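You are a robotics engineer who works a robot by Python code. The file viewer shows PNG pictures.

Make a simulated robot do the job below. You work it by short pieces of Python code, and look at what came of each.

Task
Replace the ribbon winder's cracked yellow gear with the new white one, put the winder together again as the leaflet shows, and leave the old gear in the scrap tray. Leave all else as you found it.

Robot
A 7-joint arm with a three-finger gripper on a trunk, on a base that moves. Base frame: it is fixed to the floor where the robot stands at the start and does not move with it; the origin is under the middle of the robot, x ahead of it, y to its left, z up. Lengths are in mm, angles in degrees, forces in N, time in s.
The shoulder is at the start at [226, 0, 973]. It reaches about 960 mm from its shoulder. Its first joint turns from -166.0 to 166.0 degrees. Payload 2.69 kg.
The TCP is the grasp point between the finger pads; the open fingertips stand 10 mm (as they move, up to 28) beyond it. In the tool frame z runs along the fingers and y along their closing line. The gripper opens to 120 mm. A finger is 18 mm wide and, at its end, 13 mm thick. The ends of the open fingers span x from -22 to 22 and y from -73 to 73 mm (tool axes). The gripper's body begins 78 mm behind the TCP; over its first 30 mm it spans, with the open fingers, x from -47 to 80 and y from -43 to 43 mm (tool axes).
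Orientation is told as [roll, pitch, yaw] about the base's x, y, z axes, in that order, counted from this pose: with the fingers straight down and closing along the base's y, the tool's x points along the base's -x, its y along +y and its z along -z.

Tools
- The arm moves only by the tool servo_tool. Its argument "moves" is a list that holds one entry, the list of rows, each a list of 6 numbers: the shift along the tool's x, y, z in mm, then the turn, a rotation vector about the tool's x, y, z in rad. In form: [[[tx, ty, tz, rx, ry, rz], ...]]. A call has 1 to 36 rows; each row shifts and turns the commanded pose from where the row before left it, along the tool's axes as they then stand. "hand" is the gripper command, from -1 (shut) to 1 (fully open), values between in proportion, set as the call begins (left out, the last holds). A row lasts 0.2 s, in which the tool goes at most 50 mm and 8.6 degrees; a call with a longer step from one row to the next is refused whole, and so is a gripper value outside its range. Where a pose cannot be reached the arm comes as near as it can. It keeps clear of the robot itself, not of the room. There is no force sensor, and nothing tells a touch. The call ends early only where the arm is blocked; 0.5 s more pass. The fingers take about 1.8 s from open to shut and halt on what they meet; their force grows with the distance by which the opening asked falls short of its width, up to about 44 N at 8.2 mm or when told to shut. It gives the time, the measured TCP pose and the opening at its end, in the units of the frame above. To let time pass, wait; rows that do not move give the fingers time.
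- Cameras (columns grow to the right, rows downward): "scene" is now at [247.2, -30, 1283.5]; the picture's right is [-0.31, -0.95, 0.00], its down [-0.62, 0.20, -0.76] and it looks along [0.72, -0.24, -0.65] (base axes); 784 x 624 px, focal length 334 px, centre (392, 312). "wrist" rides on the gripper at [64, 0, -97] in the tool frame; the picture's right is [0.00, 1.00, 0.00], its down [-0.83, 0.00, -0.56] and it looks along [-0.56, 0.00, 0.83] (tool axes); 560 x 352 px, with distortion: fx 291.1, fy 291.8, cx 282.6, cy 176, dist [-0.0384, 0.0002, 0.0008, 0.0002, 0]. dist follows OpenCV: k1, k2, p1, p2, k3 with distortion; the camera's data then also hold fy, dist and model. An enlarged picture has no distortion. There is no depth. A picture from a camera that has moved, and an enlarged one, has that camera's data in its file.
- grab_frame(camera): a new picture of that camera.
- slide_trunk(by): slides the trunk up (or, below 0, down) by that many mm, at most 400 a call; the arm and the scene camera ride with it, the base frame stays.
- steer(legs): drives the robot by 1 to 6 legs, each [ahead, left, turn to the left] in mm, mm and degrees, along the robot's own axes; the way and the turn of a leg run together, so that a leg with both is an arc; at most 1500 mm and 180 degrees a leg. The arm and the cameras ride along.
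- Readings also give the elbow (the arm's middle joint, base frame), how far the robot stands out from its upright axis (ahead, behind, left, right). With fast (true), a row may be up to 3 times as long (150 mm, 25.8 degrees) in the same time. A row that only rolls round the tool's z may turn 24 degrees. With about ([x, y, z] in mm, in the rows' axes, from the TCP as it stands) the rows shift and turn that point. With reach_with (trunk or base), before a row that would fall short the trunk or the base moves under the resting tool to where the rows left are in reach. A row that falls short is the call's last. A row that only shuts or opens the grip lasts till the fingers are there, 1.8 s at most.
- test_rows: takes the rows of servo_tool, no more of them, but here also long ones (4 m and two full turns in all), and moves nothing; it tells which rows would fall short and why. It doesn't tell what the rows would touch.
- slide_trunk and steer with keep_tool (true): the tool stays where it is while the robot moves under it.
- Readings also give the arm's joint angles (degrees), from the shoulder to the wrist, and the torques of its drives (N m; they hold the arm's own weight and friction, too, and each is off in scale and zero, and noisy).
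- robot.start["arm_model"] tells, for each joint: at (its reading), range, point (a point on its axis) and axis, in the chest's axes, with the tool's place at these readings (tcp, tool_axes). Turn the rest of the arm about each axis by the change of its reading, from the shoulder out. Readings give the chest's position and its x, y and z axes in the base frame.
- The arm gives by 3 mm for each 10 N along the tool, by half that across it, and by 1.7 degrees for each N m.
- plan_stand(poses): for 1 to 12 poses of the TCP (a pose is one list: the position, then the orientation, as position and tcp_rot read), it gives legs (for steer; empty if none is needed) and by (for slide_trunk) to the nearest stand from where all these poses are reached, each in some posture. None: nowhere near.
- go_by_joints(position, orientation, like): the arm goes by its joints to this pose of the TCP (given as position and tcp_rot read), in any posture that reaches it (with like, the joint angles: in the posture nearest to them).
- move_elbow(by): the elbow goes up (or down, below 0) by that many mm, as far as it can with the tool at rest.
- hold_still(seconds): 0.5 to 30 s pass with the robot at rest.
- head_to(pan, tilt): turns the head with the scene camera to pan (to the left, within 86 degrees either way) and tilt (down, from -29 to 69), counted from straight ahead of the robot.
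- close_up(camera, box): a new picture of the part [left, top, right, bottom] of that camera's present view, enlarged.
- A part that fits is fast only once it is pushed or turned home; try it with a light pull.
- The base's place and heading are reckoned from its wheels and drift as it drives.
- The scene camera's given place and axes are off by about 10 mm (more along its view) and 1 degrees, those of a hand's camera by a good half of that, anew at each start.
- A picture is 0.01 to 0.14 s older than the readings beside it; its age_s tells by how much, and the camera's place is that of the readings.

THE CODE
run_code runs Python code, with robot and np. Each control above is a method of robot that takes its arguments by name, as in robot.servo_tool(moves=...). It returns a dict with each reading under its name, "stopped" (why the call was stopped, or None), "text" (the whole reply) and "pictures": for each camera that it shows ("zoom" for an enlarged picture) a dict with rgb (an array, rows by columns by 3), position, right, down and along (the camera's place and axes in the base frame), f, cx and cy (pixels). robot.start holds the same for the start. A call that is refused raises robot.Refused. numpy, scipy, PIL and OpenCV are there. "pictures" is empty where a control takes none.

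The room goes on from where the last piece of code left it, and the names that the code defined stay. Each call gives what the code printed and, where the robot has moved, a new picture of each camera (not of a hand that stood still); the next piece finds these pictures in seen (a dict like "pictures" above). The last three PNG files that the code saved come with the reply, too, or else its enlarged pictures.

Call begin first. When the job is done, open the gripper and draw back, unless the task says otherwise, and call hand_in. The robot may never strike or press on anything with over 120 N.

Request:
begin()

```text
The code runs in /workdir/runs/start0.
time_s: 0.0
position: [475.5, 149.4, 1082.3]
tcp_rot: [0.0, -0.1, -0.1]
width: 120.0
joint angles: [35.9, 114.0, -44.7, 114.2, -45.3, 115.2, -81.1]
joint torques: [-0.81, 12.14, 6.39, -5.76, -0.07, -0.16, 0.03]
elbow: [496.9, -167.4, 1140.9]
trunk travel left (down, up): [-550.0, 63.0]
robot x, y, heading: [0.3, 1.6, -0.1]
stands out: [569.0, 306.0, 306.0, 306.0]
chest position: [127.3, -0.7, 972.9]
chest axes: [[1.0, 0.0, 0.0], [0.0, 1.0, 0.0], [0.0, 0.0, 1.0]]
head pan, tilt: [-18.2, 40.6]
at 0 s; pictures: scene, wrist
```

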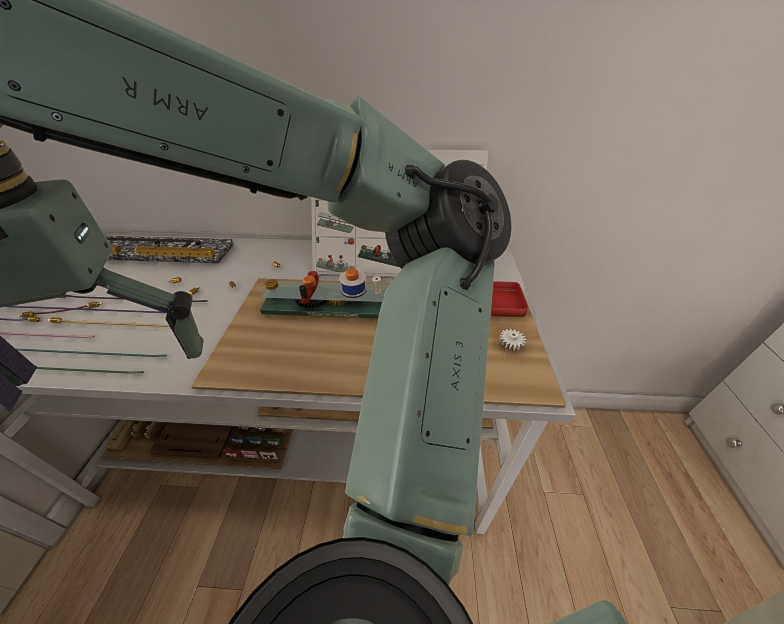

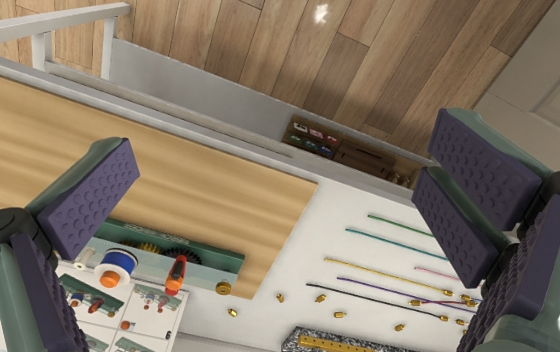

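```python
import json
s=robot.start
for k,v in s.items():
    if k not in('pictures','text'): print(k,v)
for c,p in s['pictures'].items():
    print(c,{k:v for k,v in p.items() if k!='rgb'})
r=robot.close_up(camera='scene',box=[250,180,420,330])
print(r['text'])
r=robot.close_up(camera='wrist',box=[40,200,280,352])
```

```text
stopped None
time_s 0.0
position [475.5, 149.4, 1082.3]
tcp_rot [0.0, -0.1, -0.1]
width 120.0
joint angles [35.9, 114.0, -44.7, 114.2, -45.3, 115.2, -81.1]
joint torques [-0.81, 12.14, 6.39, -5.76, -0.07, -0.16, 0.03]
elbow [496.9, -167.4, 1140.9]
trunk travel left (down, up) [-550.0, 63.0]
robot x, y, heading [0.3, 1.6, -0.1]
stands out [569.0, 306.0, 306.0, 306.0]
chest position [127.3, -0.7, 972.9]
chest axes [[1.0, 0.0, 0.0], [0.0, 1.0, 0.0], [0.0, 0.0, 1.0]]
head pan, tilt [-18.2, 40.6]
arm_model {'at': [35.92, 113.96, -44.75, 114.21, -45.31, 115.16, -81.14], 'range': [[-164.0, 164.0], [-66.0, 124.0], [-147.0, 147.0], [2.0, 147.0], [-164.0, 164.0], [-115.0, 115.0], [-172.0, 172.0]], 'point': [[100.0, 0.0, 100.0], [100.0, 0.0, 0.0], [179.9, -57.9, 43.9], [372.7, -166.9, 169.1], [383.0, -70.5, 240.6], [348.8, 148.4, 344.7], [348.8, 148.4, 274.7]], 'axis': [[0.0, 0.0, -1.0], [-0.5867, -0.8098, 0.0], [0.74, -0.5361, 0.4062], [-0.6483, -0.4074, 0.6433], [-0.1398, 0.8942, 0.4254], [-0.988, -0.1544, -0.0002], [0.0001, 0.0002, -1.0]], 'slides': [False, False, False, False, False, False, False], 'tcp': [348.8, 148.5, 109.3], 'tool_axes': [[-1.0, -0.0003, -0.0001], [-0.0003, 1.0, 0.0002], [0.0001, 0.0002, -1.0]]}
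scene {'position': array([ 247.2,  -30. , 1283.5]), 'right': array([-0.3129, -0.9498,  0.    ]), 'down': array([-0.6181,  0.2036, -0.7593]), 'along': array([ 0.7211, -0.2375, -0.6508]), 'f': 333.7, 'cx': 392.0, 'cy': 312.0, 'age_s': 0.019}
wrist {'position': array([ 410.8,  148.1, 1178.6]), 'right': array([-3.8e-03,  1.0e+00, -9.0e-04]), 'down': array([0.8315, 0.0037, 0.5554]), 'along': array([ 0.5554,  0.0013, -0.8316]), 'f': 291.1, 'cx': 282.6, 'cy': 176.0, 'fy': 291.8, 'dist': array([-0.0384,  0.0002,  0.0008,  0.0002,  0.    ]), 'model': 'radial', 'age_s': 0.022}
4.16 times; it has an f, cx and cy of its own
at 0 s; pictures: 002_zoom.png, 003_zoom.png
```

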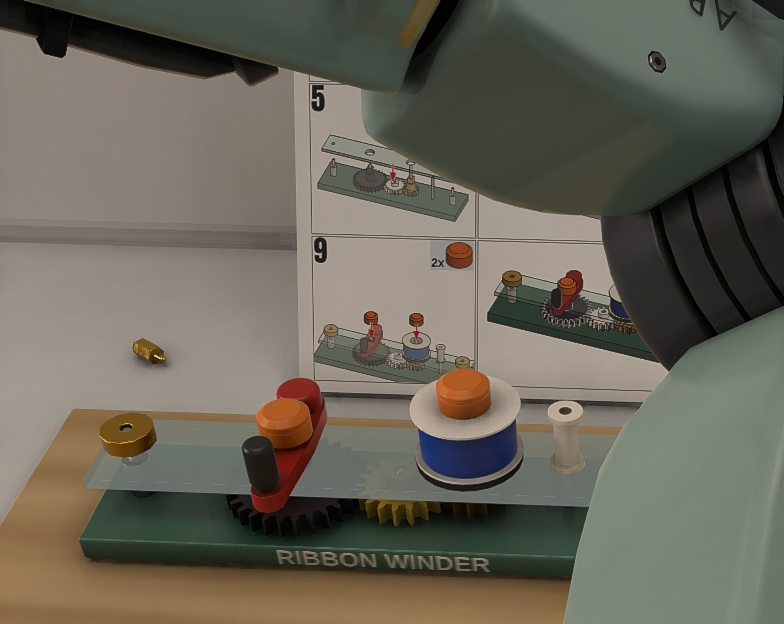

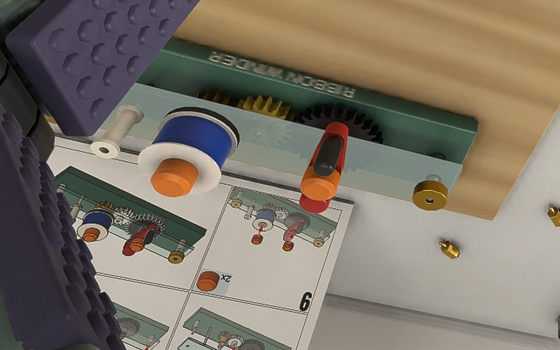

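```python
import numpy as np, cv2, time
from scipy.spatial.transform import Rotation as Rot
from PIL import Image
np.set_printoptions(precision=2,suppress=True,linewidth=160)
R0=np.diag([-1.,1,-1])
def Rof(rpy): return Rot.from_euler('xyz',rpy,degrees=True).as_matrix()@R0
def rpyof(R): return Rot.from_matrix(R@R0.T).as_euler('xyz',degrees=True)
def ray(p,uv):
    u,v=uv
    if 'dist' in p and p.get('dist') is not None:
        K=np.array([[p['f'],0,p['cx']],[0,p.get('fy',p['f']),p['cy']],[0,0,1]])
        x,y=cv2.undistortPoints(np.array([[[u,v]]],float),K,np.array(p['dist'],float))[0,0]
    else:
        x=(u-p['cx'])/p['f']; y=(v-p['cy'])/p.get('fy',p['f'])
    d=np.array(p['along'])+x*np.array(p['right'])+y*np.array(p['down'])
    return np.array(p['position'],float),d/np.linalg.norm(d)
def onz(p,uv,z):
    o,d=ray(p,uv); return o+d*(z-o[2])/d[2]
def tri(*obs):
    A=np.zeros((3,3));b=np.zeros(3);rs=[]
    for p,uv in obs:
        o,d=ray(p,uv);M=np.eye(3)-np.outer(d,d);A+=M;b+=M@o;rs.append((o,M))
    X=np.linalg.solve(A,b)
    return X,np.array([np.linalg.norm(M@(X-o)) for o,M in rs])
def proj(p,X):
    d=np.array(X,float)-np.array(p['position']);c=np.array([d@p['right'],d@p['down'],d@p['along']])
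    x,y=c[0]/c[2],c[1]/c[2]
    if 'dist' in p and p.get('dist') is not None:
        k1,k2,p1,p2,k3=p['dist'];r2=x*x+y*y;s=1+k1*r2+k2*r2*r2+k3*r2**3
        x,y=x*s+2*p1*x*y+p2*(r2+2*x*x),y*s+p1*(r2+2*y*y)+2*p2*x*y
    return np.array([p['cx']+p['f']*x,p['cy']+p.get('fy',p['f'])*y])
S0=robot.start['pictures']
print(tri((S0['scene'],(271,284)),(S0['wrist'],(224,289))))
print(tri((S0['scene'],(193,387)),(S0['wrist'],(318,183))))
print(tri((S0['scene'],(258,278)),(S0['wrist'],(252,299))))
r=robot.move_elbow(by=-200);print(r['text'])
```

```text
(array([900.44,  37.06, 843.76]), array([5.94, 5.94]))
(array([698.81, 201.13, 786.33]), array([12.25, 12.25]))
(array([1032.25,   77.46,  779.87]), array([7.45, 7.45]))
time_s: 0.5
position: [475.6, 149.4, 1082.3]
tcp_rot: [0.0, -0.1, -0.1]
width: 120.0
joint angles: [35.9, 114.0, -44.7, 114.2, -45.3, 115.2, -81.1]
joint torques: [-1.13, 12.38, 6.34, -5.66, -0.05, -0.09, 0.02]
elbow: [496.9, -167.4, 1140.9]
out of reach, approached as far as the arm can: row 1
trunk travel left (down, up): [-550.0, 63.0]
robot x, y, heading: [0.3, 1.6, -0.1]
stands out: [569.0, 306.0, 306.0, 306.0]
chest position: [127.3, -0.7, 972.9]
chest axes: [[1.0, 0.0, 0.0], [0.0, 1.0, 0.0], [0.0, 0.0, 1.0]]
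head pan, tilt: [-18.2, 40.6]
at 0 s; pictures: scene, wrist
```

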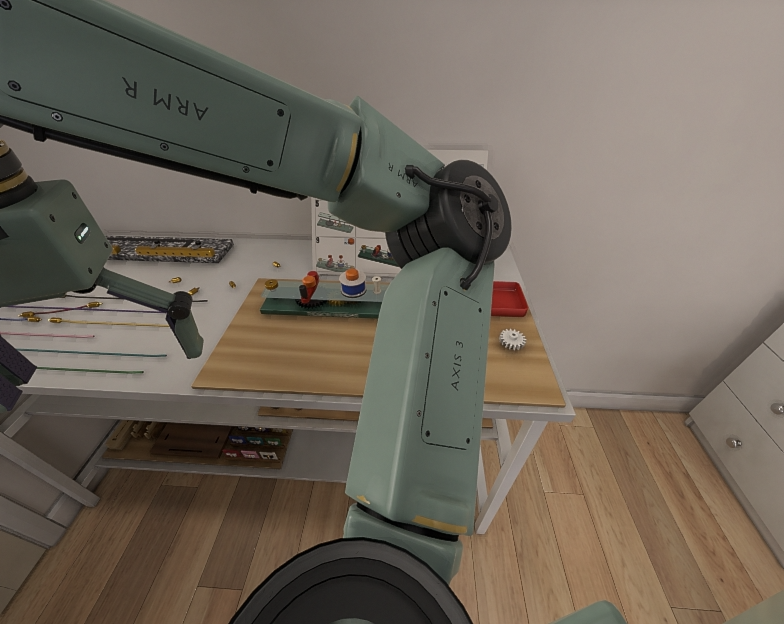

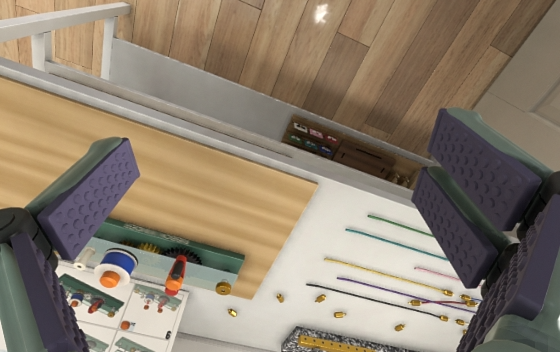

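```python
p=S0['scene']
for n,uv in dict(matFL=(193,387),matFR=(565,405),matBL=(258,278),tabFR=(575,419),gear=(512,341),tray=(510,300),baseFL=(261,315),leafBL=(313,275),tabF=(60,392)).items():
    print(n,onz(p,uv,780),onz(p,uv,760))
AM=robot.start['arm_model']
def fk(q,chest=np.zeros(3),CA=np.eye(3)):
    Rr=np.eye(3);t=np.zeros(3);pts=[]
    for i in range(7):
        a=np.array(AM['axis'][i]);a=a/np.linalg.norm(a);pt=np.array(AM['point'][i])
        pts.append(Rr@pt+t)
        Ri=Rot.from_rotvec(a*np.radians(q[i]-AM['at'][i])).as_matrix()
        t=t+Rr@(pt-Ri@pt);Rr=Rr@Ri
    P=Rr@np.array(AM['tcp'])+t;Rt=Rr@np.array(AM['tool_axes']).T
    return chest+CA@P,CA@Rt,[chest+CA@x for x in pts]
print(fk([0,0,0,0,0,0,0]))
print(fk(AM['at'],np.array([127.3,-.7,972.9])))
```

```text
matFL [718.41 199.65 780.  ] [737.13 208.77 760.  ]
matFR [ 472.92 -423.01  780.  ] [ 481.89 -438.62  760.  ]
matBL [1045.97   78.14  780.  ] [1077.7    82.43  760.  ]
tabFR [ 445.   -420.23  780.  ] [ 452.86 -435.73  760.  ]
gear [ 636.96 -424.32  780.  ] [ 652.44 -439.98  760.  ]
tray [ 758.12 -498.93  780.  ] [ 778.41 -517.55  760.  ]
baseFL [889.09  75.04 780.  ] [914.59  79.21 760.  ]
leafBL [1014.71  -61.3   780.  ] [1045.19  -62.54  760.  ]
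tabF [781.77 427.21 780.  ] [803.   445.38 760.  ]
(array([ 100.08,    0.05, -955.32]), array([[-1.,  0.,  0.],
       [ 0.,  1., -0.],
       [-0., -0., -1.]]), [array([100.,   0., 100.]), array([100.,   0.,   0.]), array([ 100.05,   -0.01, -108.  ]), array([ 135.32,    0.03, -359.96]), array([ 100.02,   -0.01, -475.13]), array([ 100.06,    0.01, -719.92]), array([ 100.08,   -0.  , -789.92])])
(array([ 476.1,  147.8, 1082.2]), array([[-1., -0.,  0.],
       [-0.,  1.,  0.],
       [-0.,  0., -1.]]), [array([ 227.3,   -0.7, 1072.9]), array([227.3,  -0.7, 972.9]), array([ 307.2,  -58.6, 1016.8]), array([ 500. , -167.6, 1142. ]), array([ 510.3,  -71.2, 1213.5]), array([ 476.1,  147.7, 1317.6]), array([ 476.1,  147.7, 1247.6])])
at 0 s; pictures: none, as the robot has not moved
```

```python
def save(p,name,scale=1):
    im=Image.fromarray(np.asarray(p['rgb']).astype(np.uint8))
    if scale!=1: im=im.resize((int(im.width*scale),int(im.height*scale)),Image.LANCZOS)
    im.save(name)
r=robot.head_to(pan=55,tilt=35);print(r['pictures'].keys())
a=robot.grab_frame(camera='scene')['pictures']['scene'];save(a,'l.png')
r=robot.head_to(pan=-70,tilt=35)
```

```text
dict_keys([])
at 5 s; pictures: scene, wrist, l.png
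```

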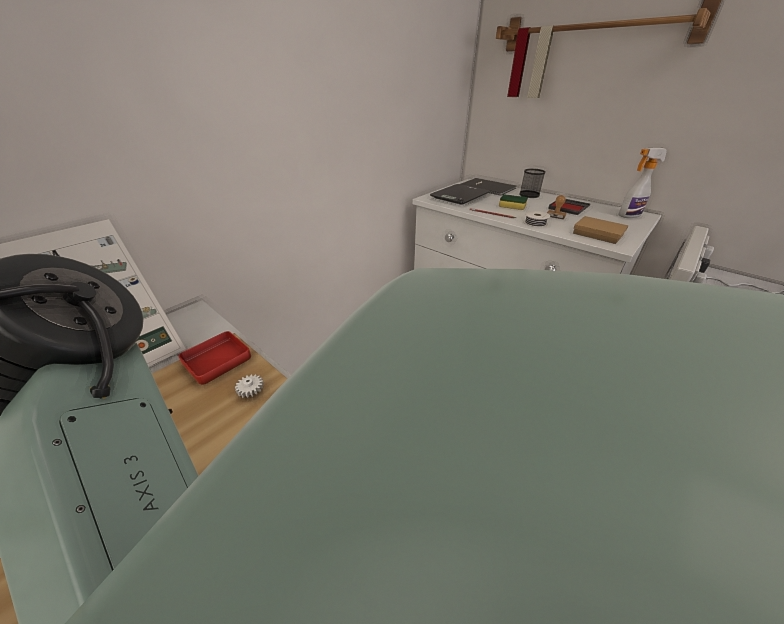

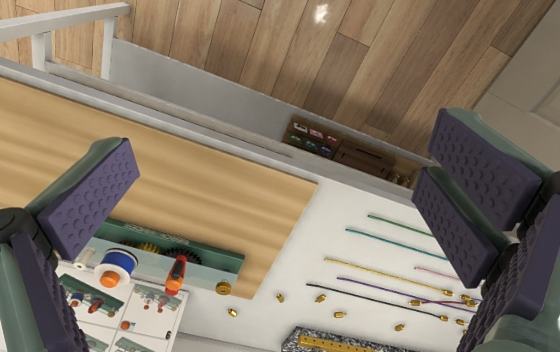

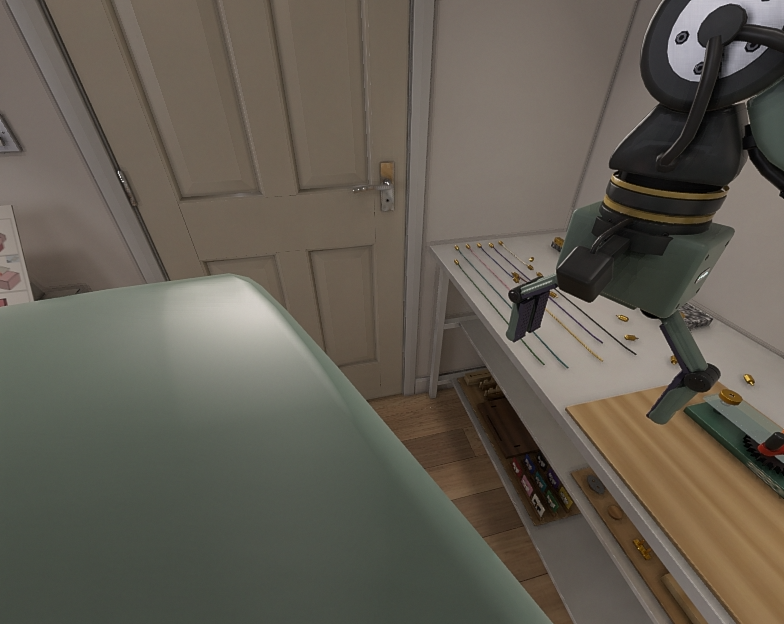

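```python
ST={}
def upd(r):
    for k in ('position','tcp_rot','width','joint angles','joint torques','elbow','chest position','chest axes','robot x, y, heading','time_s'):
        if k in r: ST[k]=np.array(r[k])
    return r
def brief(r):
    print('t',r.get('time_s'),'pos',r.get('position'),'rot',r.get('tcp_rot'),'w',r.get('width'),'q',r.get('joint angles'),'stopped',r.get('stopped'))
    for l in r['text'].split('\n'):
        if any(w in l for w in ('reach','block','short','back')): print('   !!',l)
q=np.array(AM['at']);q[0]-=65
P,R,_=fk(q,np.array([127.3,-.7,972.9]));print(P,rpyof(R))
r=upd(robot.go_by_joints(position=P.tolist(),orientation=rpyof(R).tolist(),like=q.tolist()));brief(r)
r=robot.head_to(pan=-18,tilt=30)
```

```text
[ 197.86  287.55 1082.2 ] [ 0.01 -0.01 65.02]
t 7.5 pos [197.6, 287.2, 1082.0] rot [-0.3, -0.1, 65.2] w 120.0 q [-28.5, 114.4, -45.0, 114.5, -45.0, 114.9, -81.7] stopped None
at 9 s; pictures: scene, wrist
```

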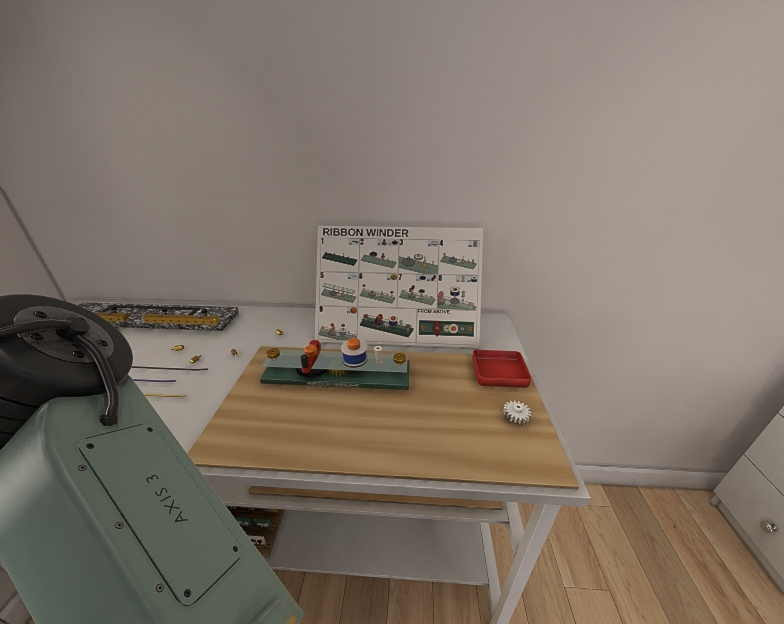

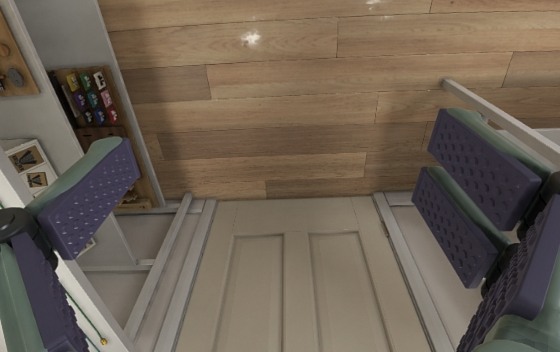

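```python
S1=seen['scene']
z=robot.close_up(camera='scene',box=[312,222,412,302])['pictures']['zoom']
z=robot.close_up(camera='scene',box=[388,222,488,302])['pictures']['zoom']
z=robot.close_up(camera='scene',box=[312,270,482,350])['pictures']['zoom']
```

```text
at 9 s; pictures: 013_zoom.png, 014_zoom.png, 015_zoom.png
```

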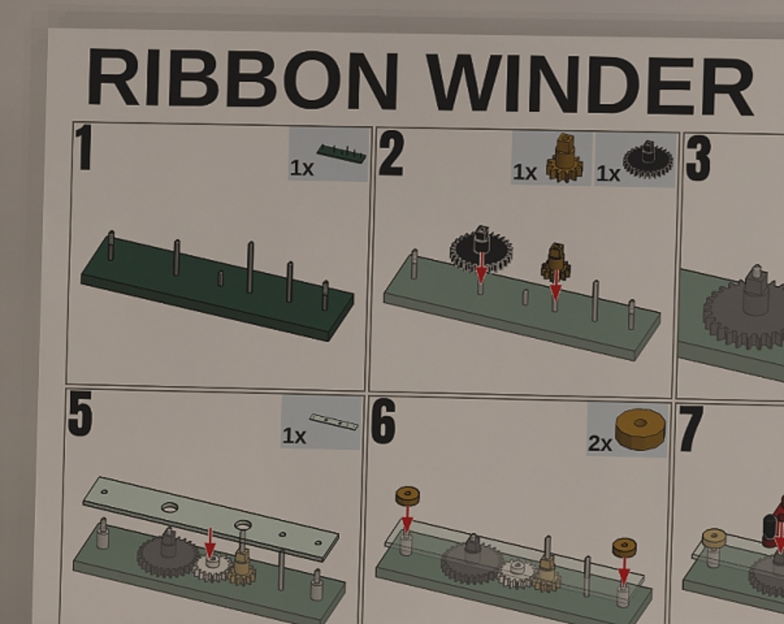

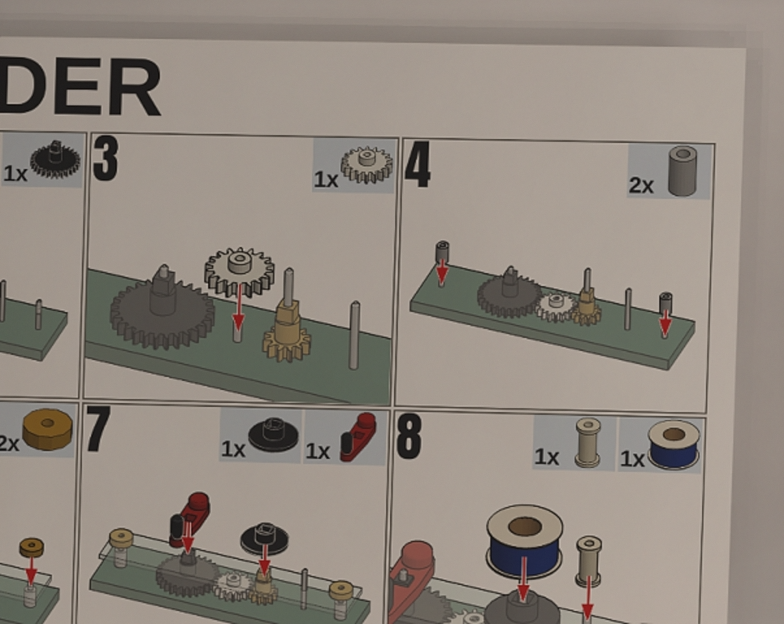

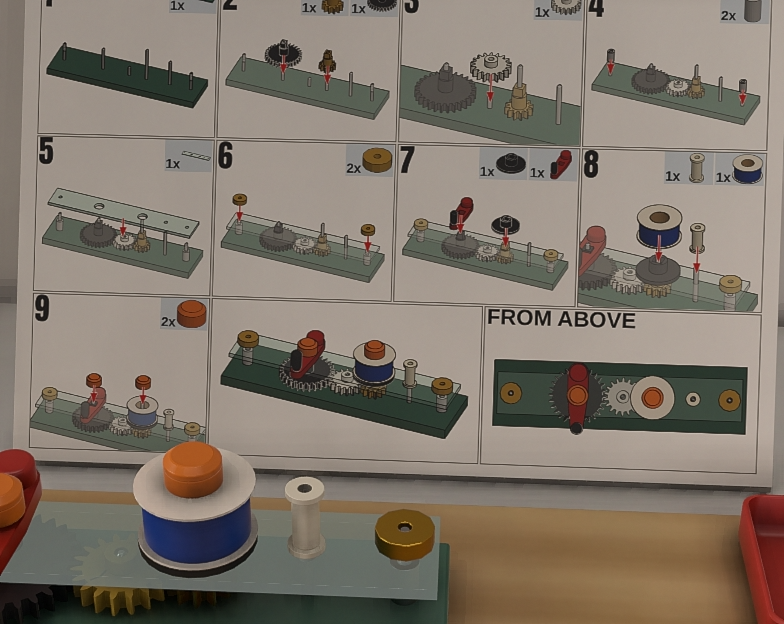

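```python
import datetime
z=robot.close_up(camera='scene',box=[255,320,345,400])['pictures']['zoom']
z=robot.close_up(camera='scene',box=[328,320,418,400])['pictures']['zoom']
z=robot.close_up(camera='scene',box=[450,340,560,430])['pictures']['zoom']
p=S1
for n,uv in dict(matFL=(191,465),matFR=(578,486),tabFR=(590,498),tabF=(200,474),baseFL=(261,384),baseFR=(409,389),gear=(517,414)).items():
    print(n,onz(p,uv,780))
```

```text
matFL [716.05 187.07 780.  ]
matFR [ 476.04 -426.23  780.  ]
tabFR [ 454.   -428.97  780.  ]
tabF [692.31 169.31 780.  ]
baseFL [895.83  73.67 780.  ]
baseFR [ 776.1  -241.74  780.  ]
gear [ 639.02 -426.5   780.  ]
at 9 s; pictures: 016_zoom.png, 017_zoom.png, 018_zoom.png
```

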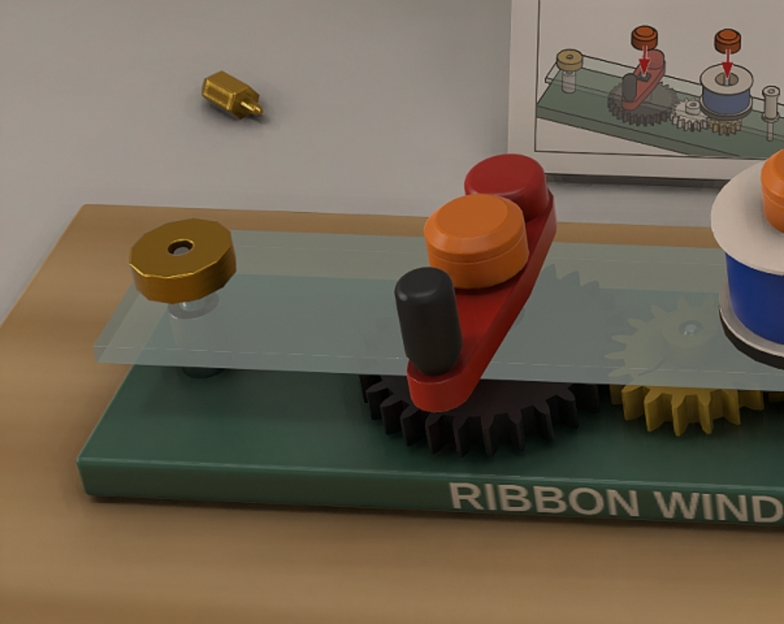

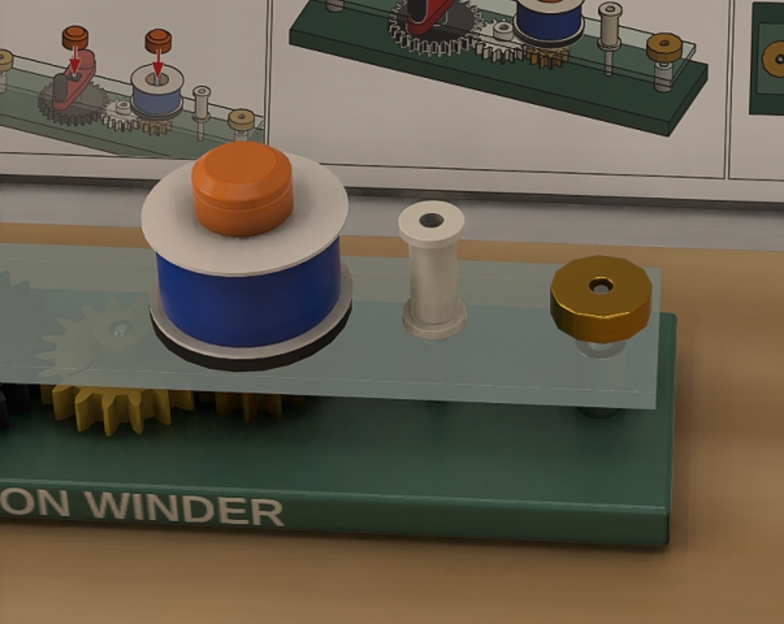

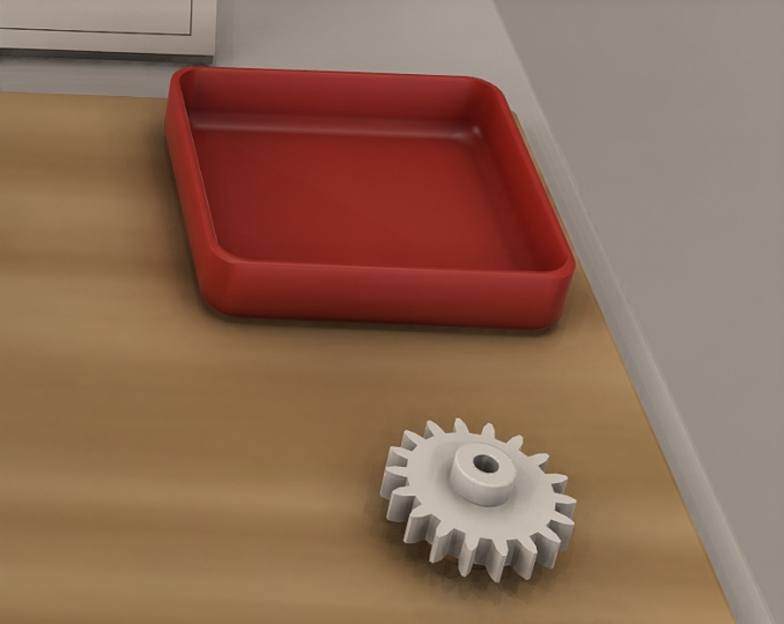

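```python
r=upd(robot.steer(legs=[[0,0,-21.3],[140,120,0]]));print(r['text'])
r=upd(robot.slide_trunk(by=55));print(r['text'])
r=robot.head_to(pan=0,tilt=42)
```

```text
time_s: 12.1
position: [464.9, 258.9, 1081.4]
tcp_rot: [-0.2, 0.0, 43.8]
width: 120.0
joint angles: [-28.4, 114.3, -45.0, 114.4, -45.1, 114.8, -81.8]
joint torques: [-0.81, 12.44, 6.3, -5.5, -0.11, -0.11, 0.02]
elbow: [694.0, 46.9, 1145.1]
trunk travel left (down, up): [-551.0, 62.0]
robot x, y, heading: [175.3, 64.7, -21.2]
stands out: [561.0, 306.0, 339.0, 306.0]
chest position: [294.4, 17.5, 973.4]
chest axes: [[0.9322, -0.3621, -0.0002], [0.3621, 0.9322, -0.0001], [0.0002, 0.0, 1.0]]
head pan, tilt: [-18.0, 30.0]
time_s: 13.4
position: [465.8, 259.5, 1136.9]
tcp_rot: [-0.2, 0.0, 43.8]
width: 120.0
joint angles: [-28.3, 114.3, -45.0, 114.5, -45.1, 114.8, -81.8]
joint torques: [-1.33, 12.65, 6.38, -5.81, 0.05, -0.05, -0.04]
elbow: [700.9, 46.0, 1199.3]
trunk travel left (down, up): [-606.0, 7.0]
robot x, y, heading: [174.4, 65.9, -21.5]
stands out: [561.0, 306.0, 339.0, 306.0]
chest position: [295.1, 17.1, 1028.1]
chest axes: [[0.9322, -0.3621, -0.0001], [0.3621, 0.9322, 0.0], [0.0001, 0.0, 1.0]]
head pan, tilt: [-18.0, 30.0]
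at 15 s; pictures: scene, wrist
```

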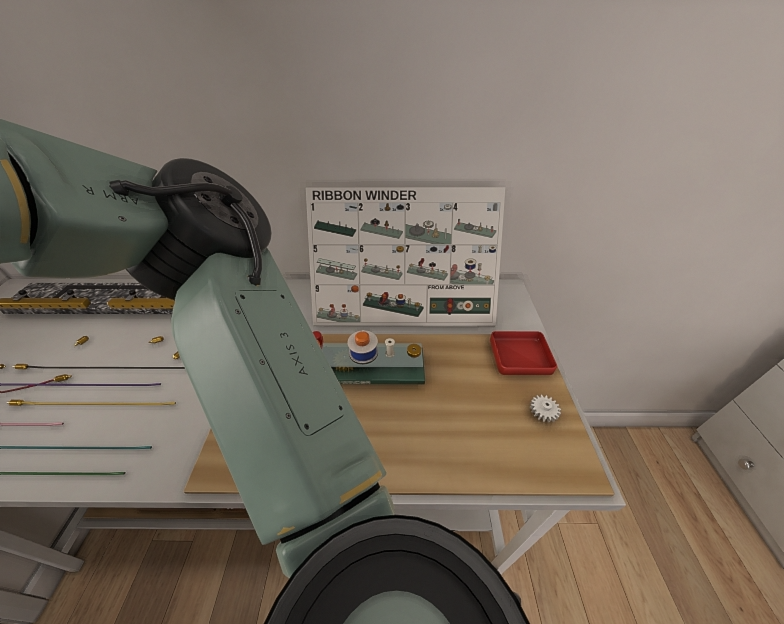

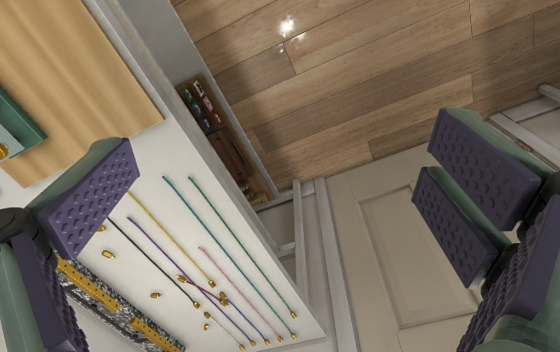

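```python
S2=seen['scene']
z=robot.close_up(camera='scene',box=[305,198,410,283])['pictures']['zoom']
z=robot.close_up(camera='scene',box=[400,198,505,283])['pictures']['zoom']
z=robot.close_up(camera='scene',box=[360,262,500,374])['pictures']['zoom']
```

```text
at 15 s; pictures: 023_zoom.png, 024_zoom.png, 025_zoom.png
```

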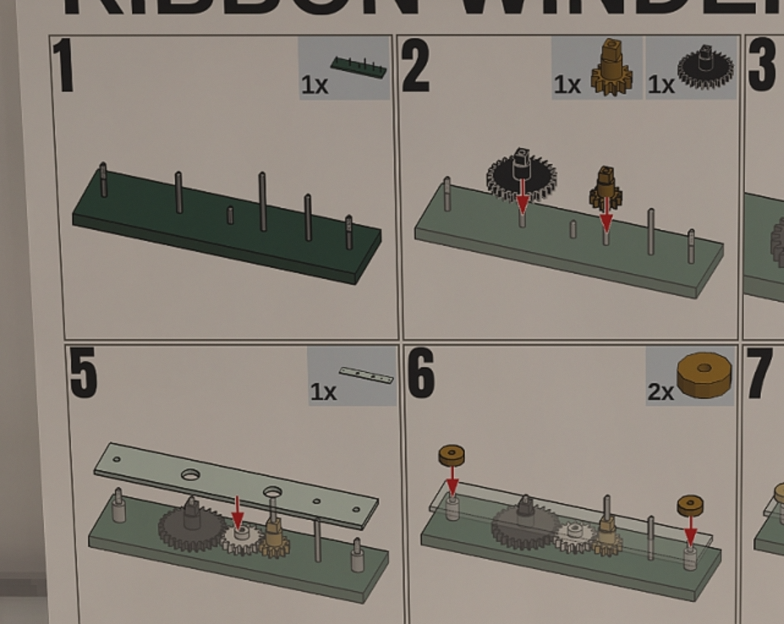

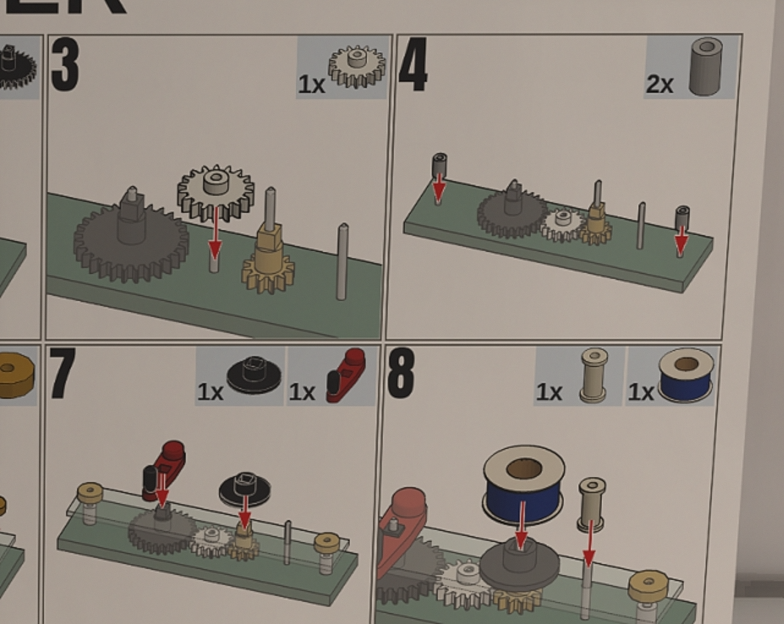

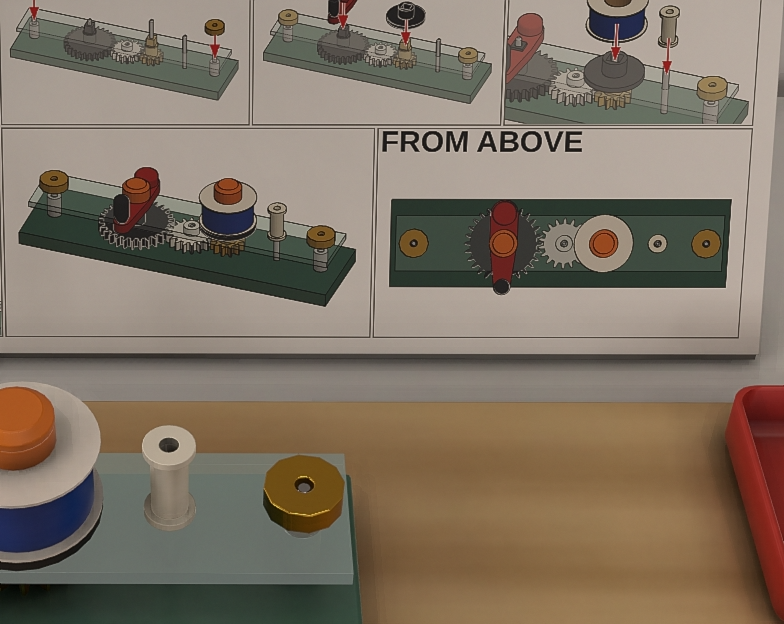

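```python
TH=-21.3
RW=Rot.from_euler('z',TH,degrees=True).as_matrix()   # work->base
def toW(P): return RW.T@np.array(P,float)
def toB(P): return RW@np.array(P,float)
def Rw(yaw=0,pitch=0,roll=0): return Rof([roll,pitch,yaw])   # in the work frame
def cur():
    return toW(ST['position']),RW.T@Rof(ST['tcp_rot'])
def camW(p):
    q=dict(p)
    for k in('position','right','down','along'): q[k]=toW(p[k])
    return q
def rows_to(P0,R0_,P1,R1,step=30,astep=7):
    dv=Rot.from_matrix(R0_.T@R1).as_rotvec()
    n=int(max(1,np.ceil(np.linalg.norm(P1-P0)/step),np.ceil(np.degrees(np.linalg.norm(dv))/astep)))
    rows=[];Rc=R0_
    for i in range(n):
        t=Rc.T@((P1-P0)/n);rows.append(list(map(float,t))+list(map(float,dv/n)))
        Rc=Rc@Rot.from_rotvec(dv/n).as_matrix()
    return rows
def pr(r=None):
    P,R=cur();print('t %.1f'%ST['time_s'],'W',P,'rpy',rpyof(R),'w',ST['width'],'q',ST['joint angles'])
    if r is not None:
        if r.get('stopped'): print('  STOPPED',r['stopped'])
        for l in r['text'].split('\n'):
            if any(w in l for w in ('reach','block','short','backed')): print('   !!',l)
def servo(rows,hand=None,**kw):
    r=None
    for i in range(0,len(rows),36):
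        a=dict(moves=[rows[i:i+36]],**kw)
        if hand is not None: a['hand']=float(hand)
        r=upd(robot.servo_tool(**a))
        if r.get('stopped') or 'out of reach' in r['text']: break
    return r
P,R=cur();print(P,rpyof(R))
rows=rows_to(P,R,np.array([740.,200,1000]),Rw(0))
print(robot.test_rows(moves=[rows])['text'])
r=servo(rows);pr(r);print(r['text']);print(r['pictures'].keys())
```

```text
[ 339.72  410.98 1136.9 ] [-0.2  0.  65.1]
would fall short: row 1, 2, 3, 4, 5, 6, 7 (row 1: the arm would meet the robot's body; short by 26.0 mm and 4.0 degrees; another posture of the arm reaches the last pose; with reach_with the robot looks for a place from which the rows are in reach)
t 15.1 W [ 342.86  408.98 1135.6 ] rpy [-0.2  0.  64.7] w 120.0 q [-27.7 114.1 -44.7 114.9 -44.9 114.8 -81.5]
   !! out of reach, approached as far as the arm can: row 1 (row 1: the arm would meet the robot's body; short by 26.0 mm and 4.0 degrees)
time_s: 15.1
position: [468.0, 256.5, 1135.6]
tcp_rot: [-0.2, 0.0, 43.4]
width: 120.0
joint angles: [-27.7, 114.1, -44.7, 114.9, -44.9, 114.8, -81.5]
joint torques: [-0.92, 11.68, 6.39, -5.92, -0.09, -0.08, -0.04]
elbow: [699.6, 38.9, 1198.7]
out of reach, approached as far as the arm can: row 1 (row 1: the arm would meet the robot's body; short by 26.0 mm and 4.0 degrees)
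joints allow a turn about the tool's z of: [260.0, 0.0]
trunk travel left (down, up): [-606.0, 7.0]
robot x, y, heading: [174.4, 65.9, -21.5]
stands out: [564.0, 306.0, 338.0, 306.0]
chest position: [295.1, 16.9, 1028.1]
chest axes: [[0.9321, -0.3621, -0.0002], [0.3621, 0.9321, 0.0001], [0.0001, -0.0002, 1.0]]
head pan, tilt: [-0.1, 42.1]
dict_keys([])
at 15 s; pictures: scene, wrist
```

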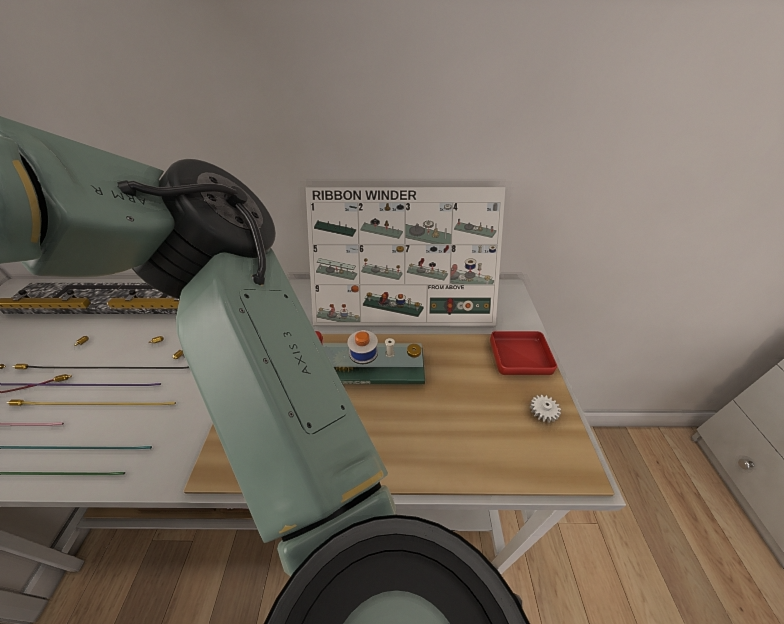

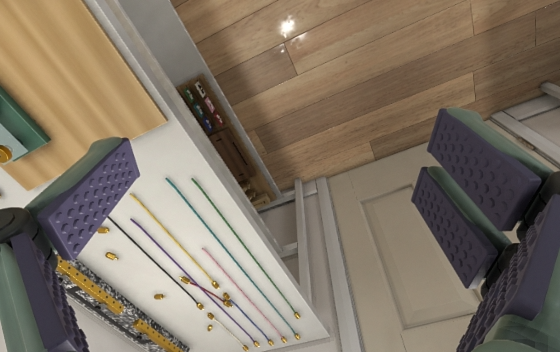

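```python
from scipy.optimize import least_squares
RNG=np.array(AM['range'])
def fkW(q):
    P,R,pts=fk(q,ST['chest position'],ST['chest axes'].T)
    return toW(P),RW.T@R,[toW(x) for x in pts]
print(fkW(ST['joint angles'])[0],cur()[0],toW(ST['chest position']))
def ik(P,R,q0,fix=None):
    def f(q):
        p,r,_=fkW(q)
        e=list(p-P)+list(300*Rot.from_matrix(r.T@R).as_rotvec())
        if fix is not None: e.append(3*(q[fix[0]]-fix[1]))
        return e
    s=least_squares(f,np.clip(q0,RNG[:,0]+1,RNG[:,1]-1),bounds=(RNG[:,0],RNG[:,1]))
    return s.x,np.linalg.norm(s.fun)
for P in ([740,200,1000],[845,200,850],[680,200,810]):
  print(P)
  for q3 in (-100,-80,-60,-45,-30,-15,0):
    q,e=ik(np.array(P,float),Rw(0),np.array([20,100,q3,90,-50,70,-60]),(2,q3))
    print('  ',q3,q.round(0),round(e,1),fkW(q)[2][3].round(0))
```

```text
[ 343.48  408.43 1135.3 ] [ 342.86  408.98 1135.6 ] [ 268.8   122.94 1028.1 ]
[740, 200, 1000]
   -100 [  54.  124.  -81.  114.  -53.   86. -119.] 65.5 [ 573.  -94. 1234.]
   -80 [  57.  124.  -76.  117.  -53.   86. -117.] 14.4 [ 556. -106. 1236.]
   -60 [  46.   96.  -60.  118.  -69.  113. -102.] 0.0 [ 638. -112. 1083.]
   -45 [  46.   93.  -56.  120.  -70.  115. -101.] 37.2 [ 640. -113. 1064.]
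   -30 [  47.   91.  -53.  121.  -70.  115. -100.] 77.7 [ 637. -118. 1056.]
   -15 [ 47.  90. -50. 123. -69. 115. -99.] 118.2 [ 633. -123. 1049.]
   0 [ 48.  88. -48. 125. -69. 115. -98.] 158.7 [ 630. -126. 1042.]
[845, 200, 850]
   -100 [  44.  114. -100.  107.  -69.   74. -122.] 0.0 [ 632.  -80. 1170.]
   -80 [  44.   88.  -80.  107.  -89.  100. -117.] 0.0 [ 653. -100. 1021.]
   -60 [  40.   72.  -67.  107. -101.  115. -119.] 22.2 [657. -73. 932.]
   -45 [  40.   70.  -64.  107. -103.  115. -121.] 62.7 [654. -71. 918.]
   -30 [  39.   67.  -60.  106. -105.  115. -123.] 102.9 [651. -65. 903.]
   -15 [  37.   63.  -56.  105. -109.  115. -126.] 142.5 [648. -54. 882.]
   0 [  33.   55.  -48.  102. -119.  115. -134.] 180.4 [642. -21. 840.]
[680, 200, 810]
   -100 [  53.  123. -100.  139.  -73.   60. -102.] 0.0 [ 580. -102. 1217.]
   -80 [ 53.  73. -80. 139. -94. 109. -97.] 0.0 [ 603. -134.  931.]
   -60 [ 52.  68. -74. 138. -93. 115. -98.] 46.1 [ 603. -122.  902.]
   -45 [ 52.  68. -71. 138. -91. 115. -98.] 86.2 [ 604. -123.  905.]
   -30 [ 52.  68. -67. 139. -88. 115. -97.] 126.3 [ 603. -125.  908.]
   -15 [ 53.  69. -64. 140. -86. 115. -97.] 166.3 [ 602. -128.  912.]
   0 [ 53.  69. -60. 141. -82. 115. -95.] 206.1 [ 600. -132.  916.]
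at 15 s; pictures: none, as the robot has not moved
```

```python
def gj(P,R,like):
    r=upd(robot.go_by_joints(position=toB(P).tolist(),orientation=rpyof(RW@R).tolist(),like=list(map(float,like))));pr(r);return r
q,e=ik(np.array([720.,200,1020]),Rw(0),np.array([50,110,-68,118,-60,100,-110]),(1,112));print(q,e)
r=gj(np.array([720.,200,1020]),Rw(0),q)
```

```text
[  54.72  112.    -64.46  119.16  -58.05   99.59 -107.7 ] 2.7610655384263245e-13
t 18.5 W [ 721.05  200.41 1019.6 ] rpy [ 0.  -0.2 -0. ] w 120.0 q [  53.7  110.3  -63.9  119.2  -59.3  100.9 -106.8]
at 19 s; pictures: scene, wrist
```

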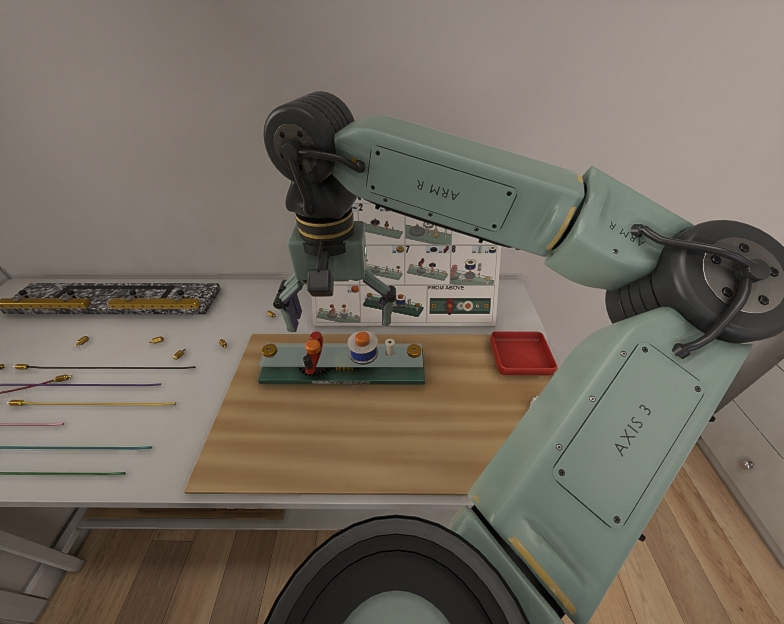

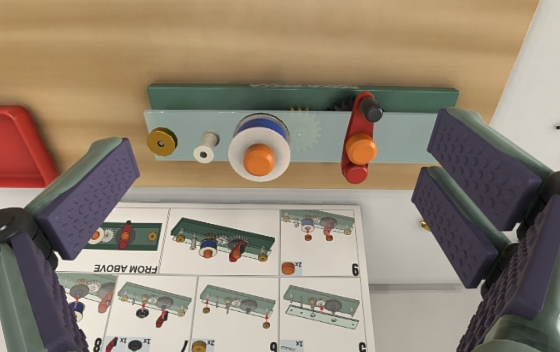

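```python
s=camW(seen['scene']);w=camW(seen['wrist']);S3=seen['scene']
for n,a,b in [('nutL',(269,350),None),('nutR',(414,349),(161,142)),('roller',(390,341),(203,154)),('capS',(362,336),(259,162)),('capC',(312,344),(361,151)),('leafBL',(312,326),(360,205)),('baseFR',(425,380),(148,87)),('baseFL',(259,380),(459,90))]:
    if b: print(n,*tri((s,a),(w,b)))
def relcam(p):
    P,R=cur();c=camW(p);C=np.array([c['right'],c['down'],c['along']]).T
    return R.T@(c['position']-P),R.T@C
print(relcam(seen['wrist']))
for d in ([0,0,-20],[0,0,-20],[0,0,0],[10,0,0],[0.5,0,0],[0.5,0,0],[0.5,0,0],[0,0,0],[-0.5,0,0],[-0.5,0,0]):
    P,R=cur();r=servo([list(map(float,Rw(0).T@np.array(d)))+[0,0,0]]);pr(r)
    g=upd(robot.grab_frame(camera='wrist'));print('    ',relcam(g['pictures']['wrist'])[0],cur()[0])
print(g.keys())
```

```text
nutR [780.44  88.38 891.39] [7.45 7.45]
roller [779.3  130.91 913.87] [7.33 7.33]
capS [771.53 177.82 936.4 ] [6.95 6.95]
capC [752.32 251.74 944.64] [1.88 1.88]
leafBL [824.28 269.19 914.21] [1.68 1.68]
baseFR [742.57  70.32 853.44] [7.76 7.76]
baseFL [728.45 344.29 883.01] [1.02 1.02]
(array([ 63.66,  -0.48, -97.72]), array([[ 0.01, -0.83, -0.56],
       [ 1.  ,  0.  ,  0.  ],
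       [-0.  , -0.56,  0.83]]))
t 19.1 W [ 720.38  199.94 1000.1 ] rpy [-0.1 -0.2 -0. ] w 120.0 q [  53.8  108.9  -65.9  121.2  -61.3   99.4 -106.2]
     [ 62.55  -0.75 -95.92] [ 720.38  199.94 1000.1 ]
t 19.7 W [720.28 200.75 978.9 ] rpy [-0.1 -0.2 -0. ] w 120.0 q [  53.9  107.5  -68.   123.   -63.4   97.9 -105.6]
     [ 63.68  -0.87 -98.02] [720.28 200.75 978.9 ]
t 20.0 W [720.24 200.85 979.3 ] rpy [-0.1 -0.2 -0. ] w 120.0 q [  53.9  107.5  -67.9  123.   -63.3   97.9 -105.6]
     [ 63.73  -1.   -97.92] [720.24 200.85 979.3 ]
t 20.8 W [730.8  200.46 979.9 ] rpy [-0.1 -0.2 -0. ] w 120.0 q [  53.2  107.4  -68.7  121.2  -64.1   98.1 -106.8]
     [ 63.53  -0.71 -96.72] [730.8  200.46 979.9 ]
t 21.0 W [730.93 200.4  979.8 ] rpy [-0.1 -0.2 -0. ] w 120.0 q [  53.2  107.4  -68.7  121.3  -64.1   98.1 -106.8]
     [ 63.75  -0.69 -96.72] [730.93 200.4  979.8 ]
t 21.3 W [730.84 200.37 979.8 ] rpy [-0.1 -0.2 -0. ] w 120.0 q [  53.2  107.4  -68.7  121.3  -64.1   98.1 -106.8]
     [ 63.66  -0.65 -96.72] [730.84 200.37 979.8 ]
t 21.8 W [731.49 200.08 980.4 ] rpy [-0.1 -0.2 -0. ] w 120.0 q [  53.5  108.1  -69.   121.1  -63.8   97.6 -107.3]
     [ 62.47   0.14 -96.02] [731.49 200.08 980.4 ]
t 22.1 W [731.58 200.12 980.5 ] rpy [-0.1 -0.2 -0. ] w 120.0 q [  53.5  108.1  -69.   121.1  -63.8   97.6 -107.3]
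     [ 62.56   0.1  -96.02] [731.58 200.12 980.5 ]
t 22.4 W [731.45 200.17 980.4 ] rpy [-0.1 -0.2 -0. ] w 120.0 q [  53.5  108.1  -69.   121.1  -63.8   97.6 -107.3]
     [ 62.43   0.05 -96.02] [731.45 200.17 980.4 ]
t 22.8 W [730.23 200.56 980.2 ] rpy [-0.1 -0.2 -0. ] w 120.0 q [  53.6  108.   -68.9  121.3  -63.7   97.6 -107.2]
     [ 62.01  -0.76 -96.42] [730.23 200.56 980.2 ]
dict_keys(['stopped', 'text', 'taken', 'pictures'])
at 23 s; pictures: scene, wrist
```

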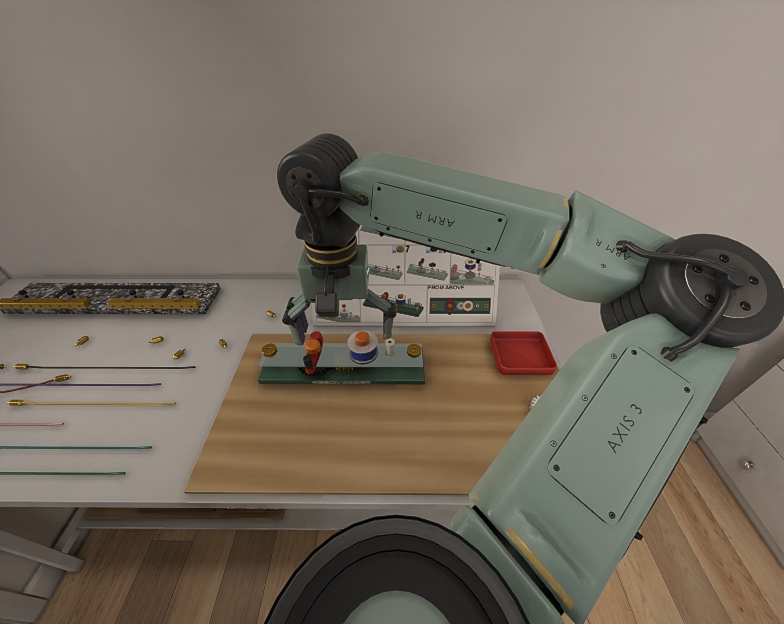

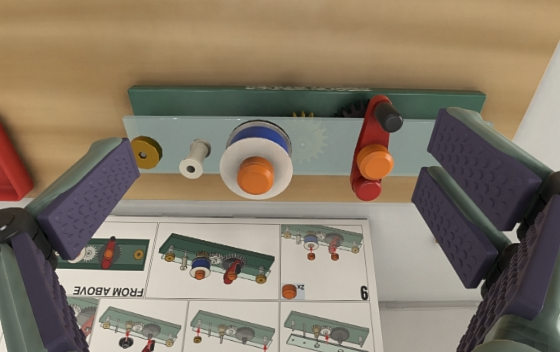

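```python
CMD={'P':None,'R':None}
def go(P,R=None,step=30,astep=7,hand=None,quiet=False,check=True,**kw):
    P0,R0_=cur();P=np.array(P,float)
    if R is None: R=CMD['R']
    rows=rows_to(P0,R0_,P,R,step,astep)
    if check:
        t=robot.test_rows(moves=[rows[:36]])['text']
        if 'would fall short' in t: raise RuntimeError(t)
    r=servo(rows,hand,**kw);CMD['P']=P;CMD['R']=R
    if not quiet or r.get('stopped') or 'out of reach' in r['text']: pr(r)
    return r
FR=[]
def shot(tag=''):
    upd(robot.hold_still(seconds=0.5))
    p=robot.grab_frame(camera='wrist')['pictures']['wrist']
    P,R=cur();f=dict(tag=tag,cam=camW(p),P=P,R=R,q=ST['joint angles'].copy(),w=float(ST['width']));FR.append(f);return f
print(robot.test_rows(moves=[[[0,0,0,0,0,0]]])['text'])
for P,R in [([730,200,985],Rw(0)),([730,100,985],Rw(0)),([730,300,985],Rw(0)),([780,200,1000],Rw(0,10)),([700,200,985],Rw(0,-12))]:
    go(P,R);shot()
ims=[f['cam']['rgb'] for f in FR]
Image.fromarray(np.vstack([np.hstack(ims[0:2]),np.hstack(ims[2:4])]).astype(np.uint8)).save('m.png')
```

```text
every row is in reach
t 23.6 W [731.52 199.45 985.7 ] rpy [-0.2  0.4  0.2] w 120.0 q [  53.4  108.2  -68.6  120.6  -63.    98.2 -107.5]
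t 25.3 W [727.45  99.76 984.1 ] rpy [ 0.4  0.  -0.1] w 120.0 q [  69.5  106.   -66.5  122.5  -63.4   99.7 -121.1]
t 27.7 W [731.63 301.57 984.4 ] rpy [ 0.2 -0.1 -0.2] w 120.0 q [ 37.4 112.5 -73.5 115.  -62.7  94.2 -97.8]
t 29.6 W [ 780.05  199.69 1001.3 ] rpy [0.2 9.9 0.3] w 120.0 q [  45.7  107.6  -73.2  103.3  -59.3  105.8 -115.7]
t 31.2 W [699.63 198.93 984.4 ] rpy [ -0.2 -12.2   0. ] w 120.0 q [ 59.2 109.6 -62.4 134.1 -69.   92.9 -99.6]
at 32 s; pictures: scene, wrist, m.png
```

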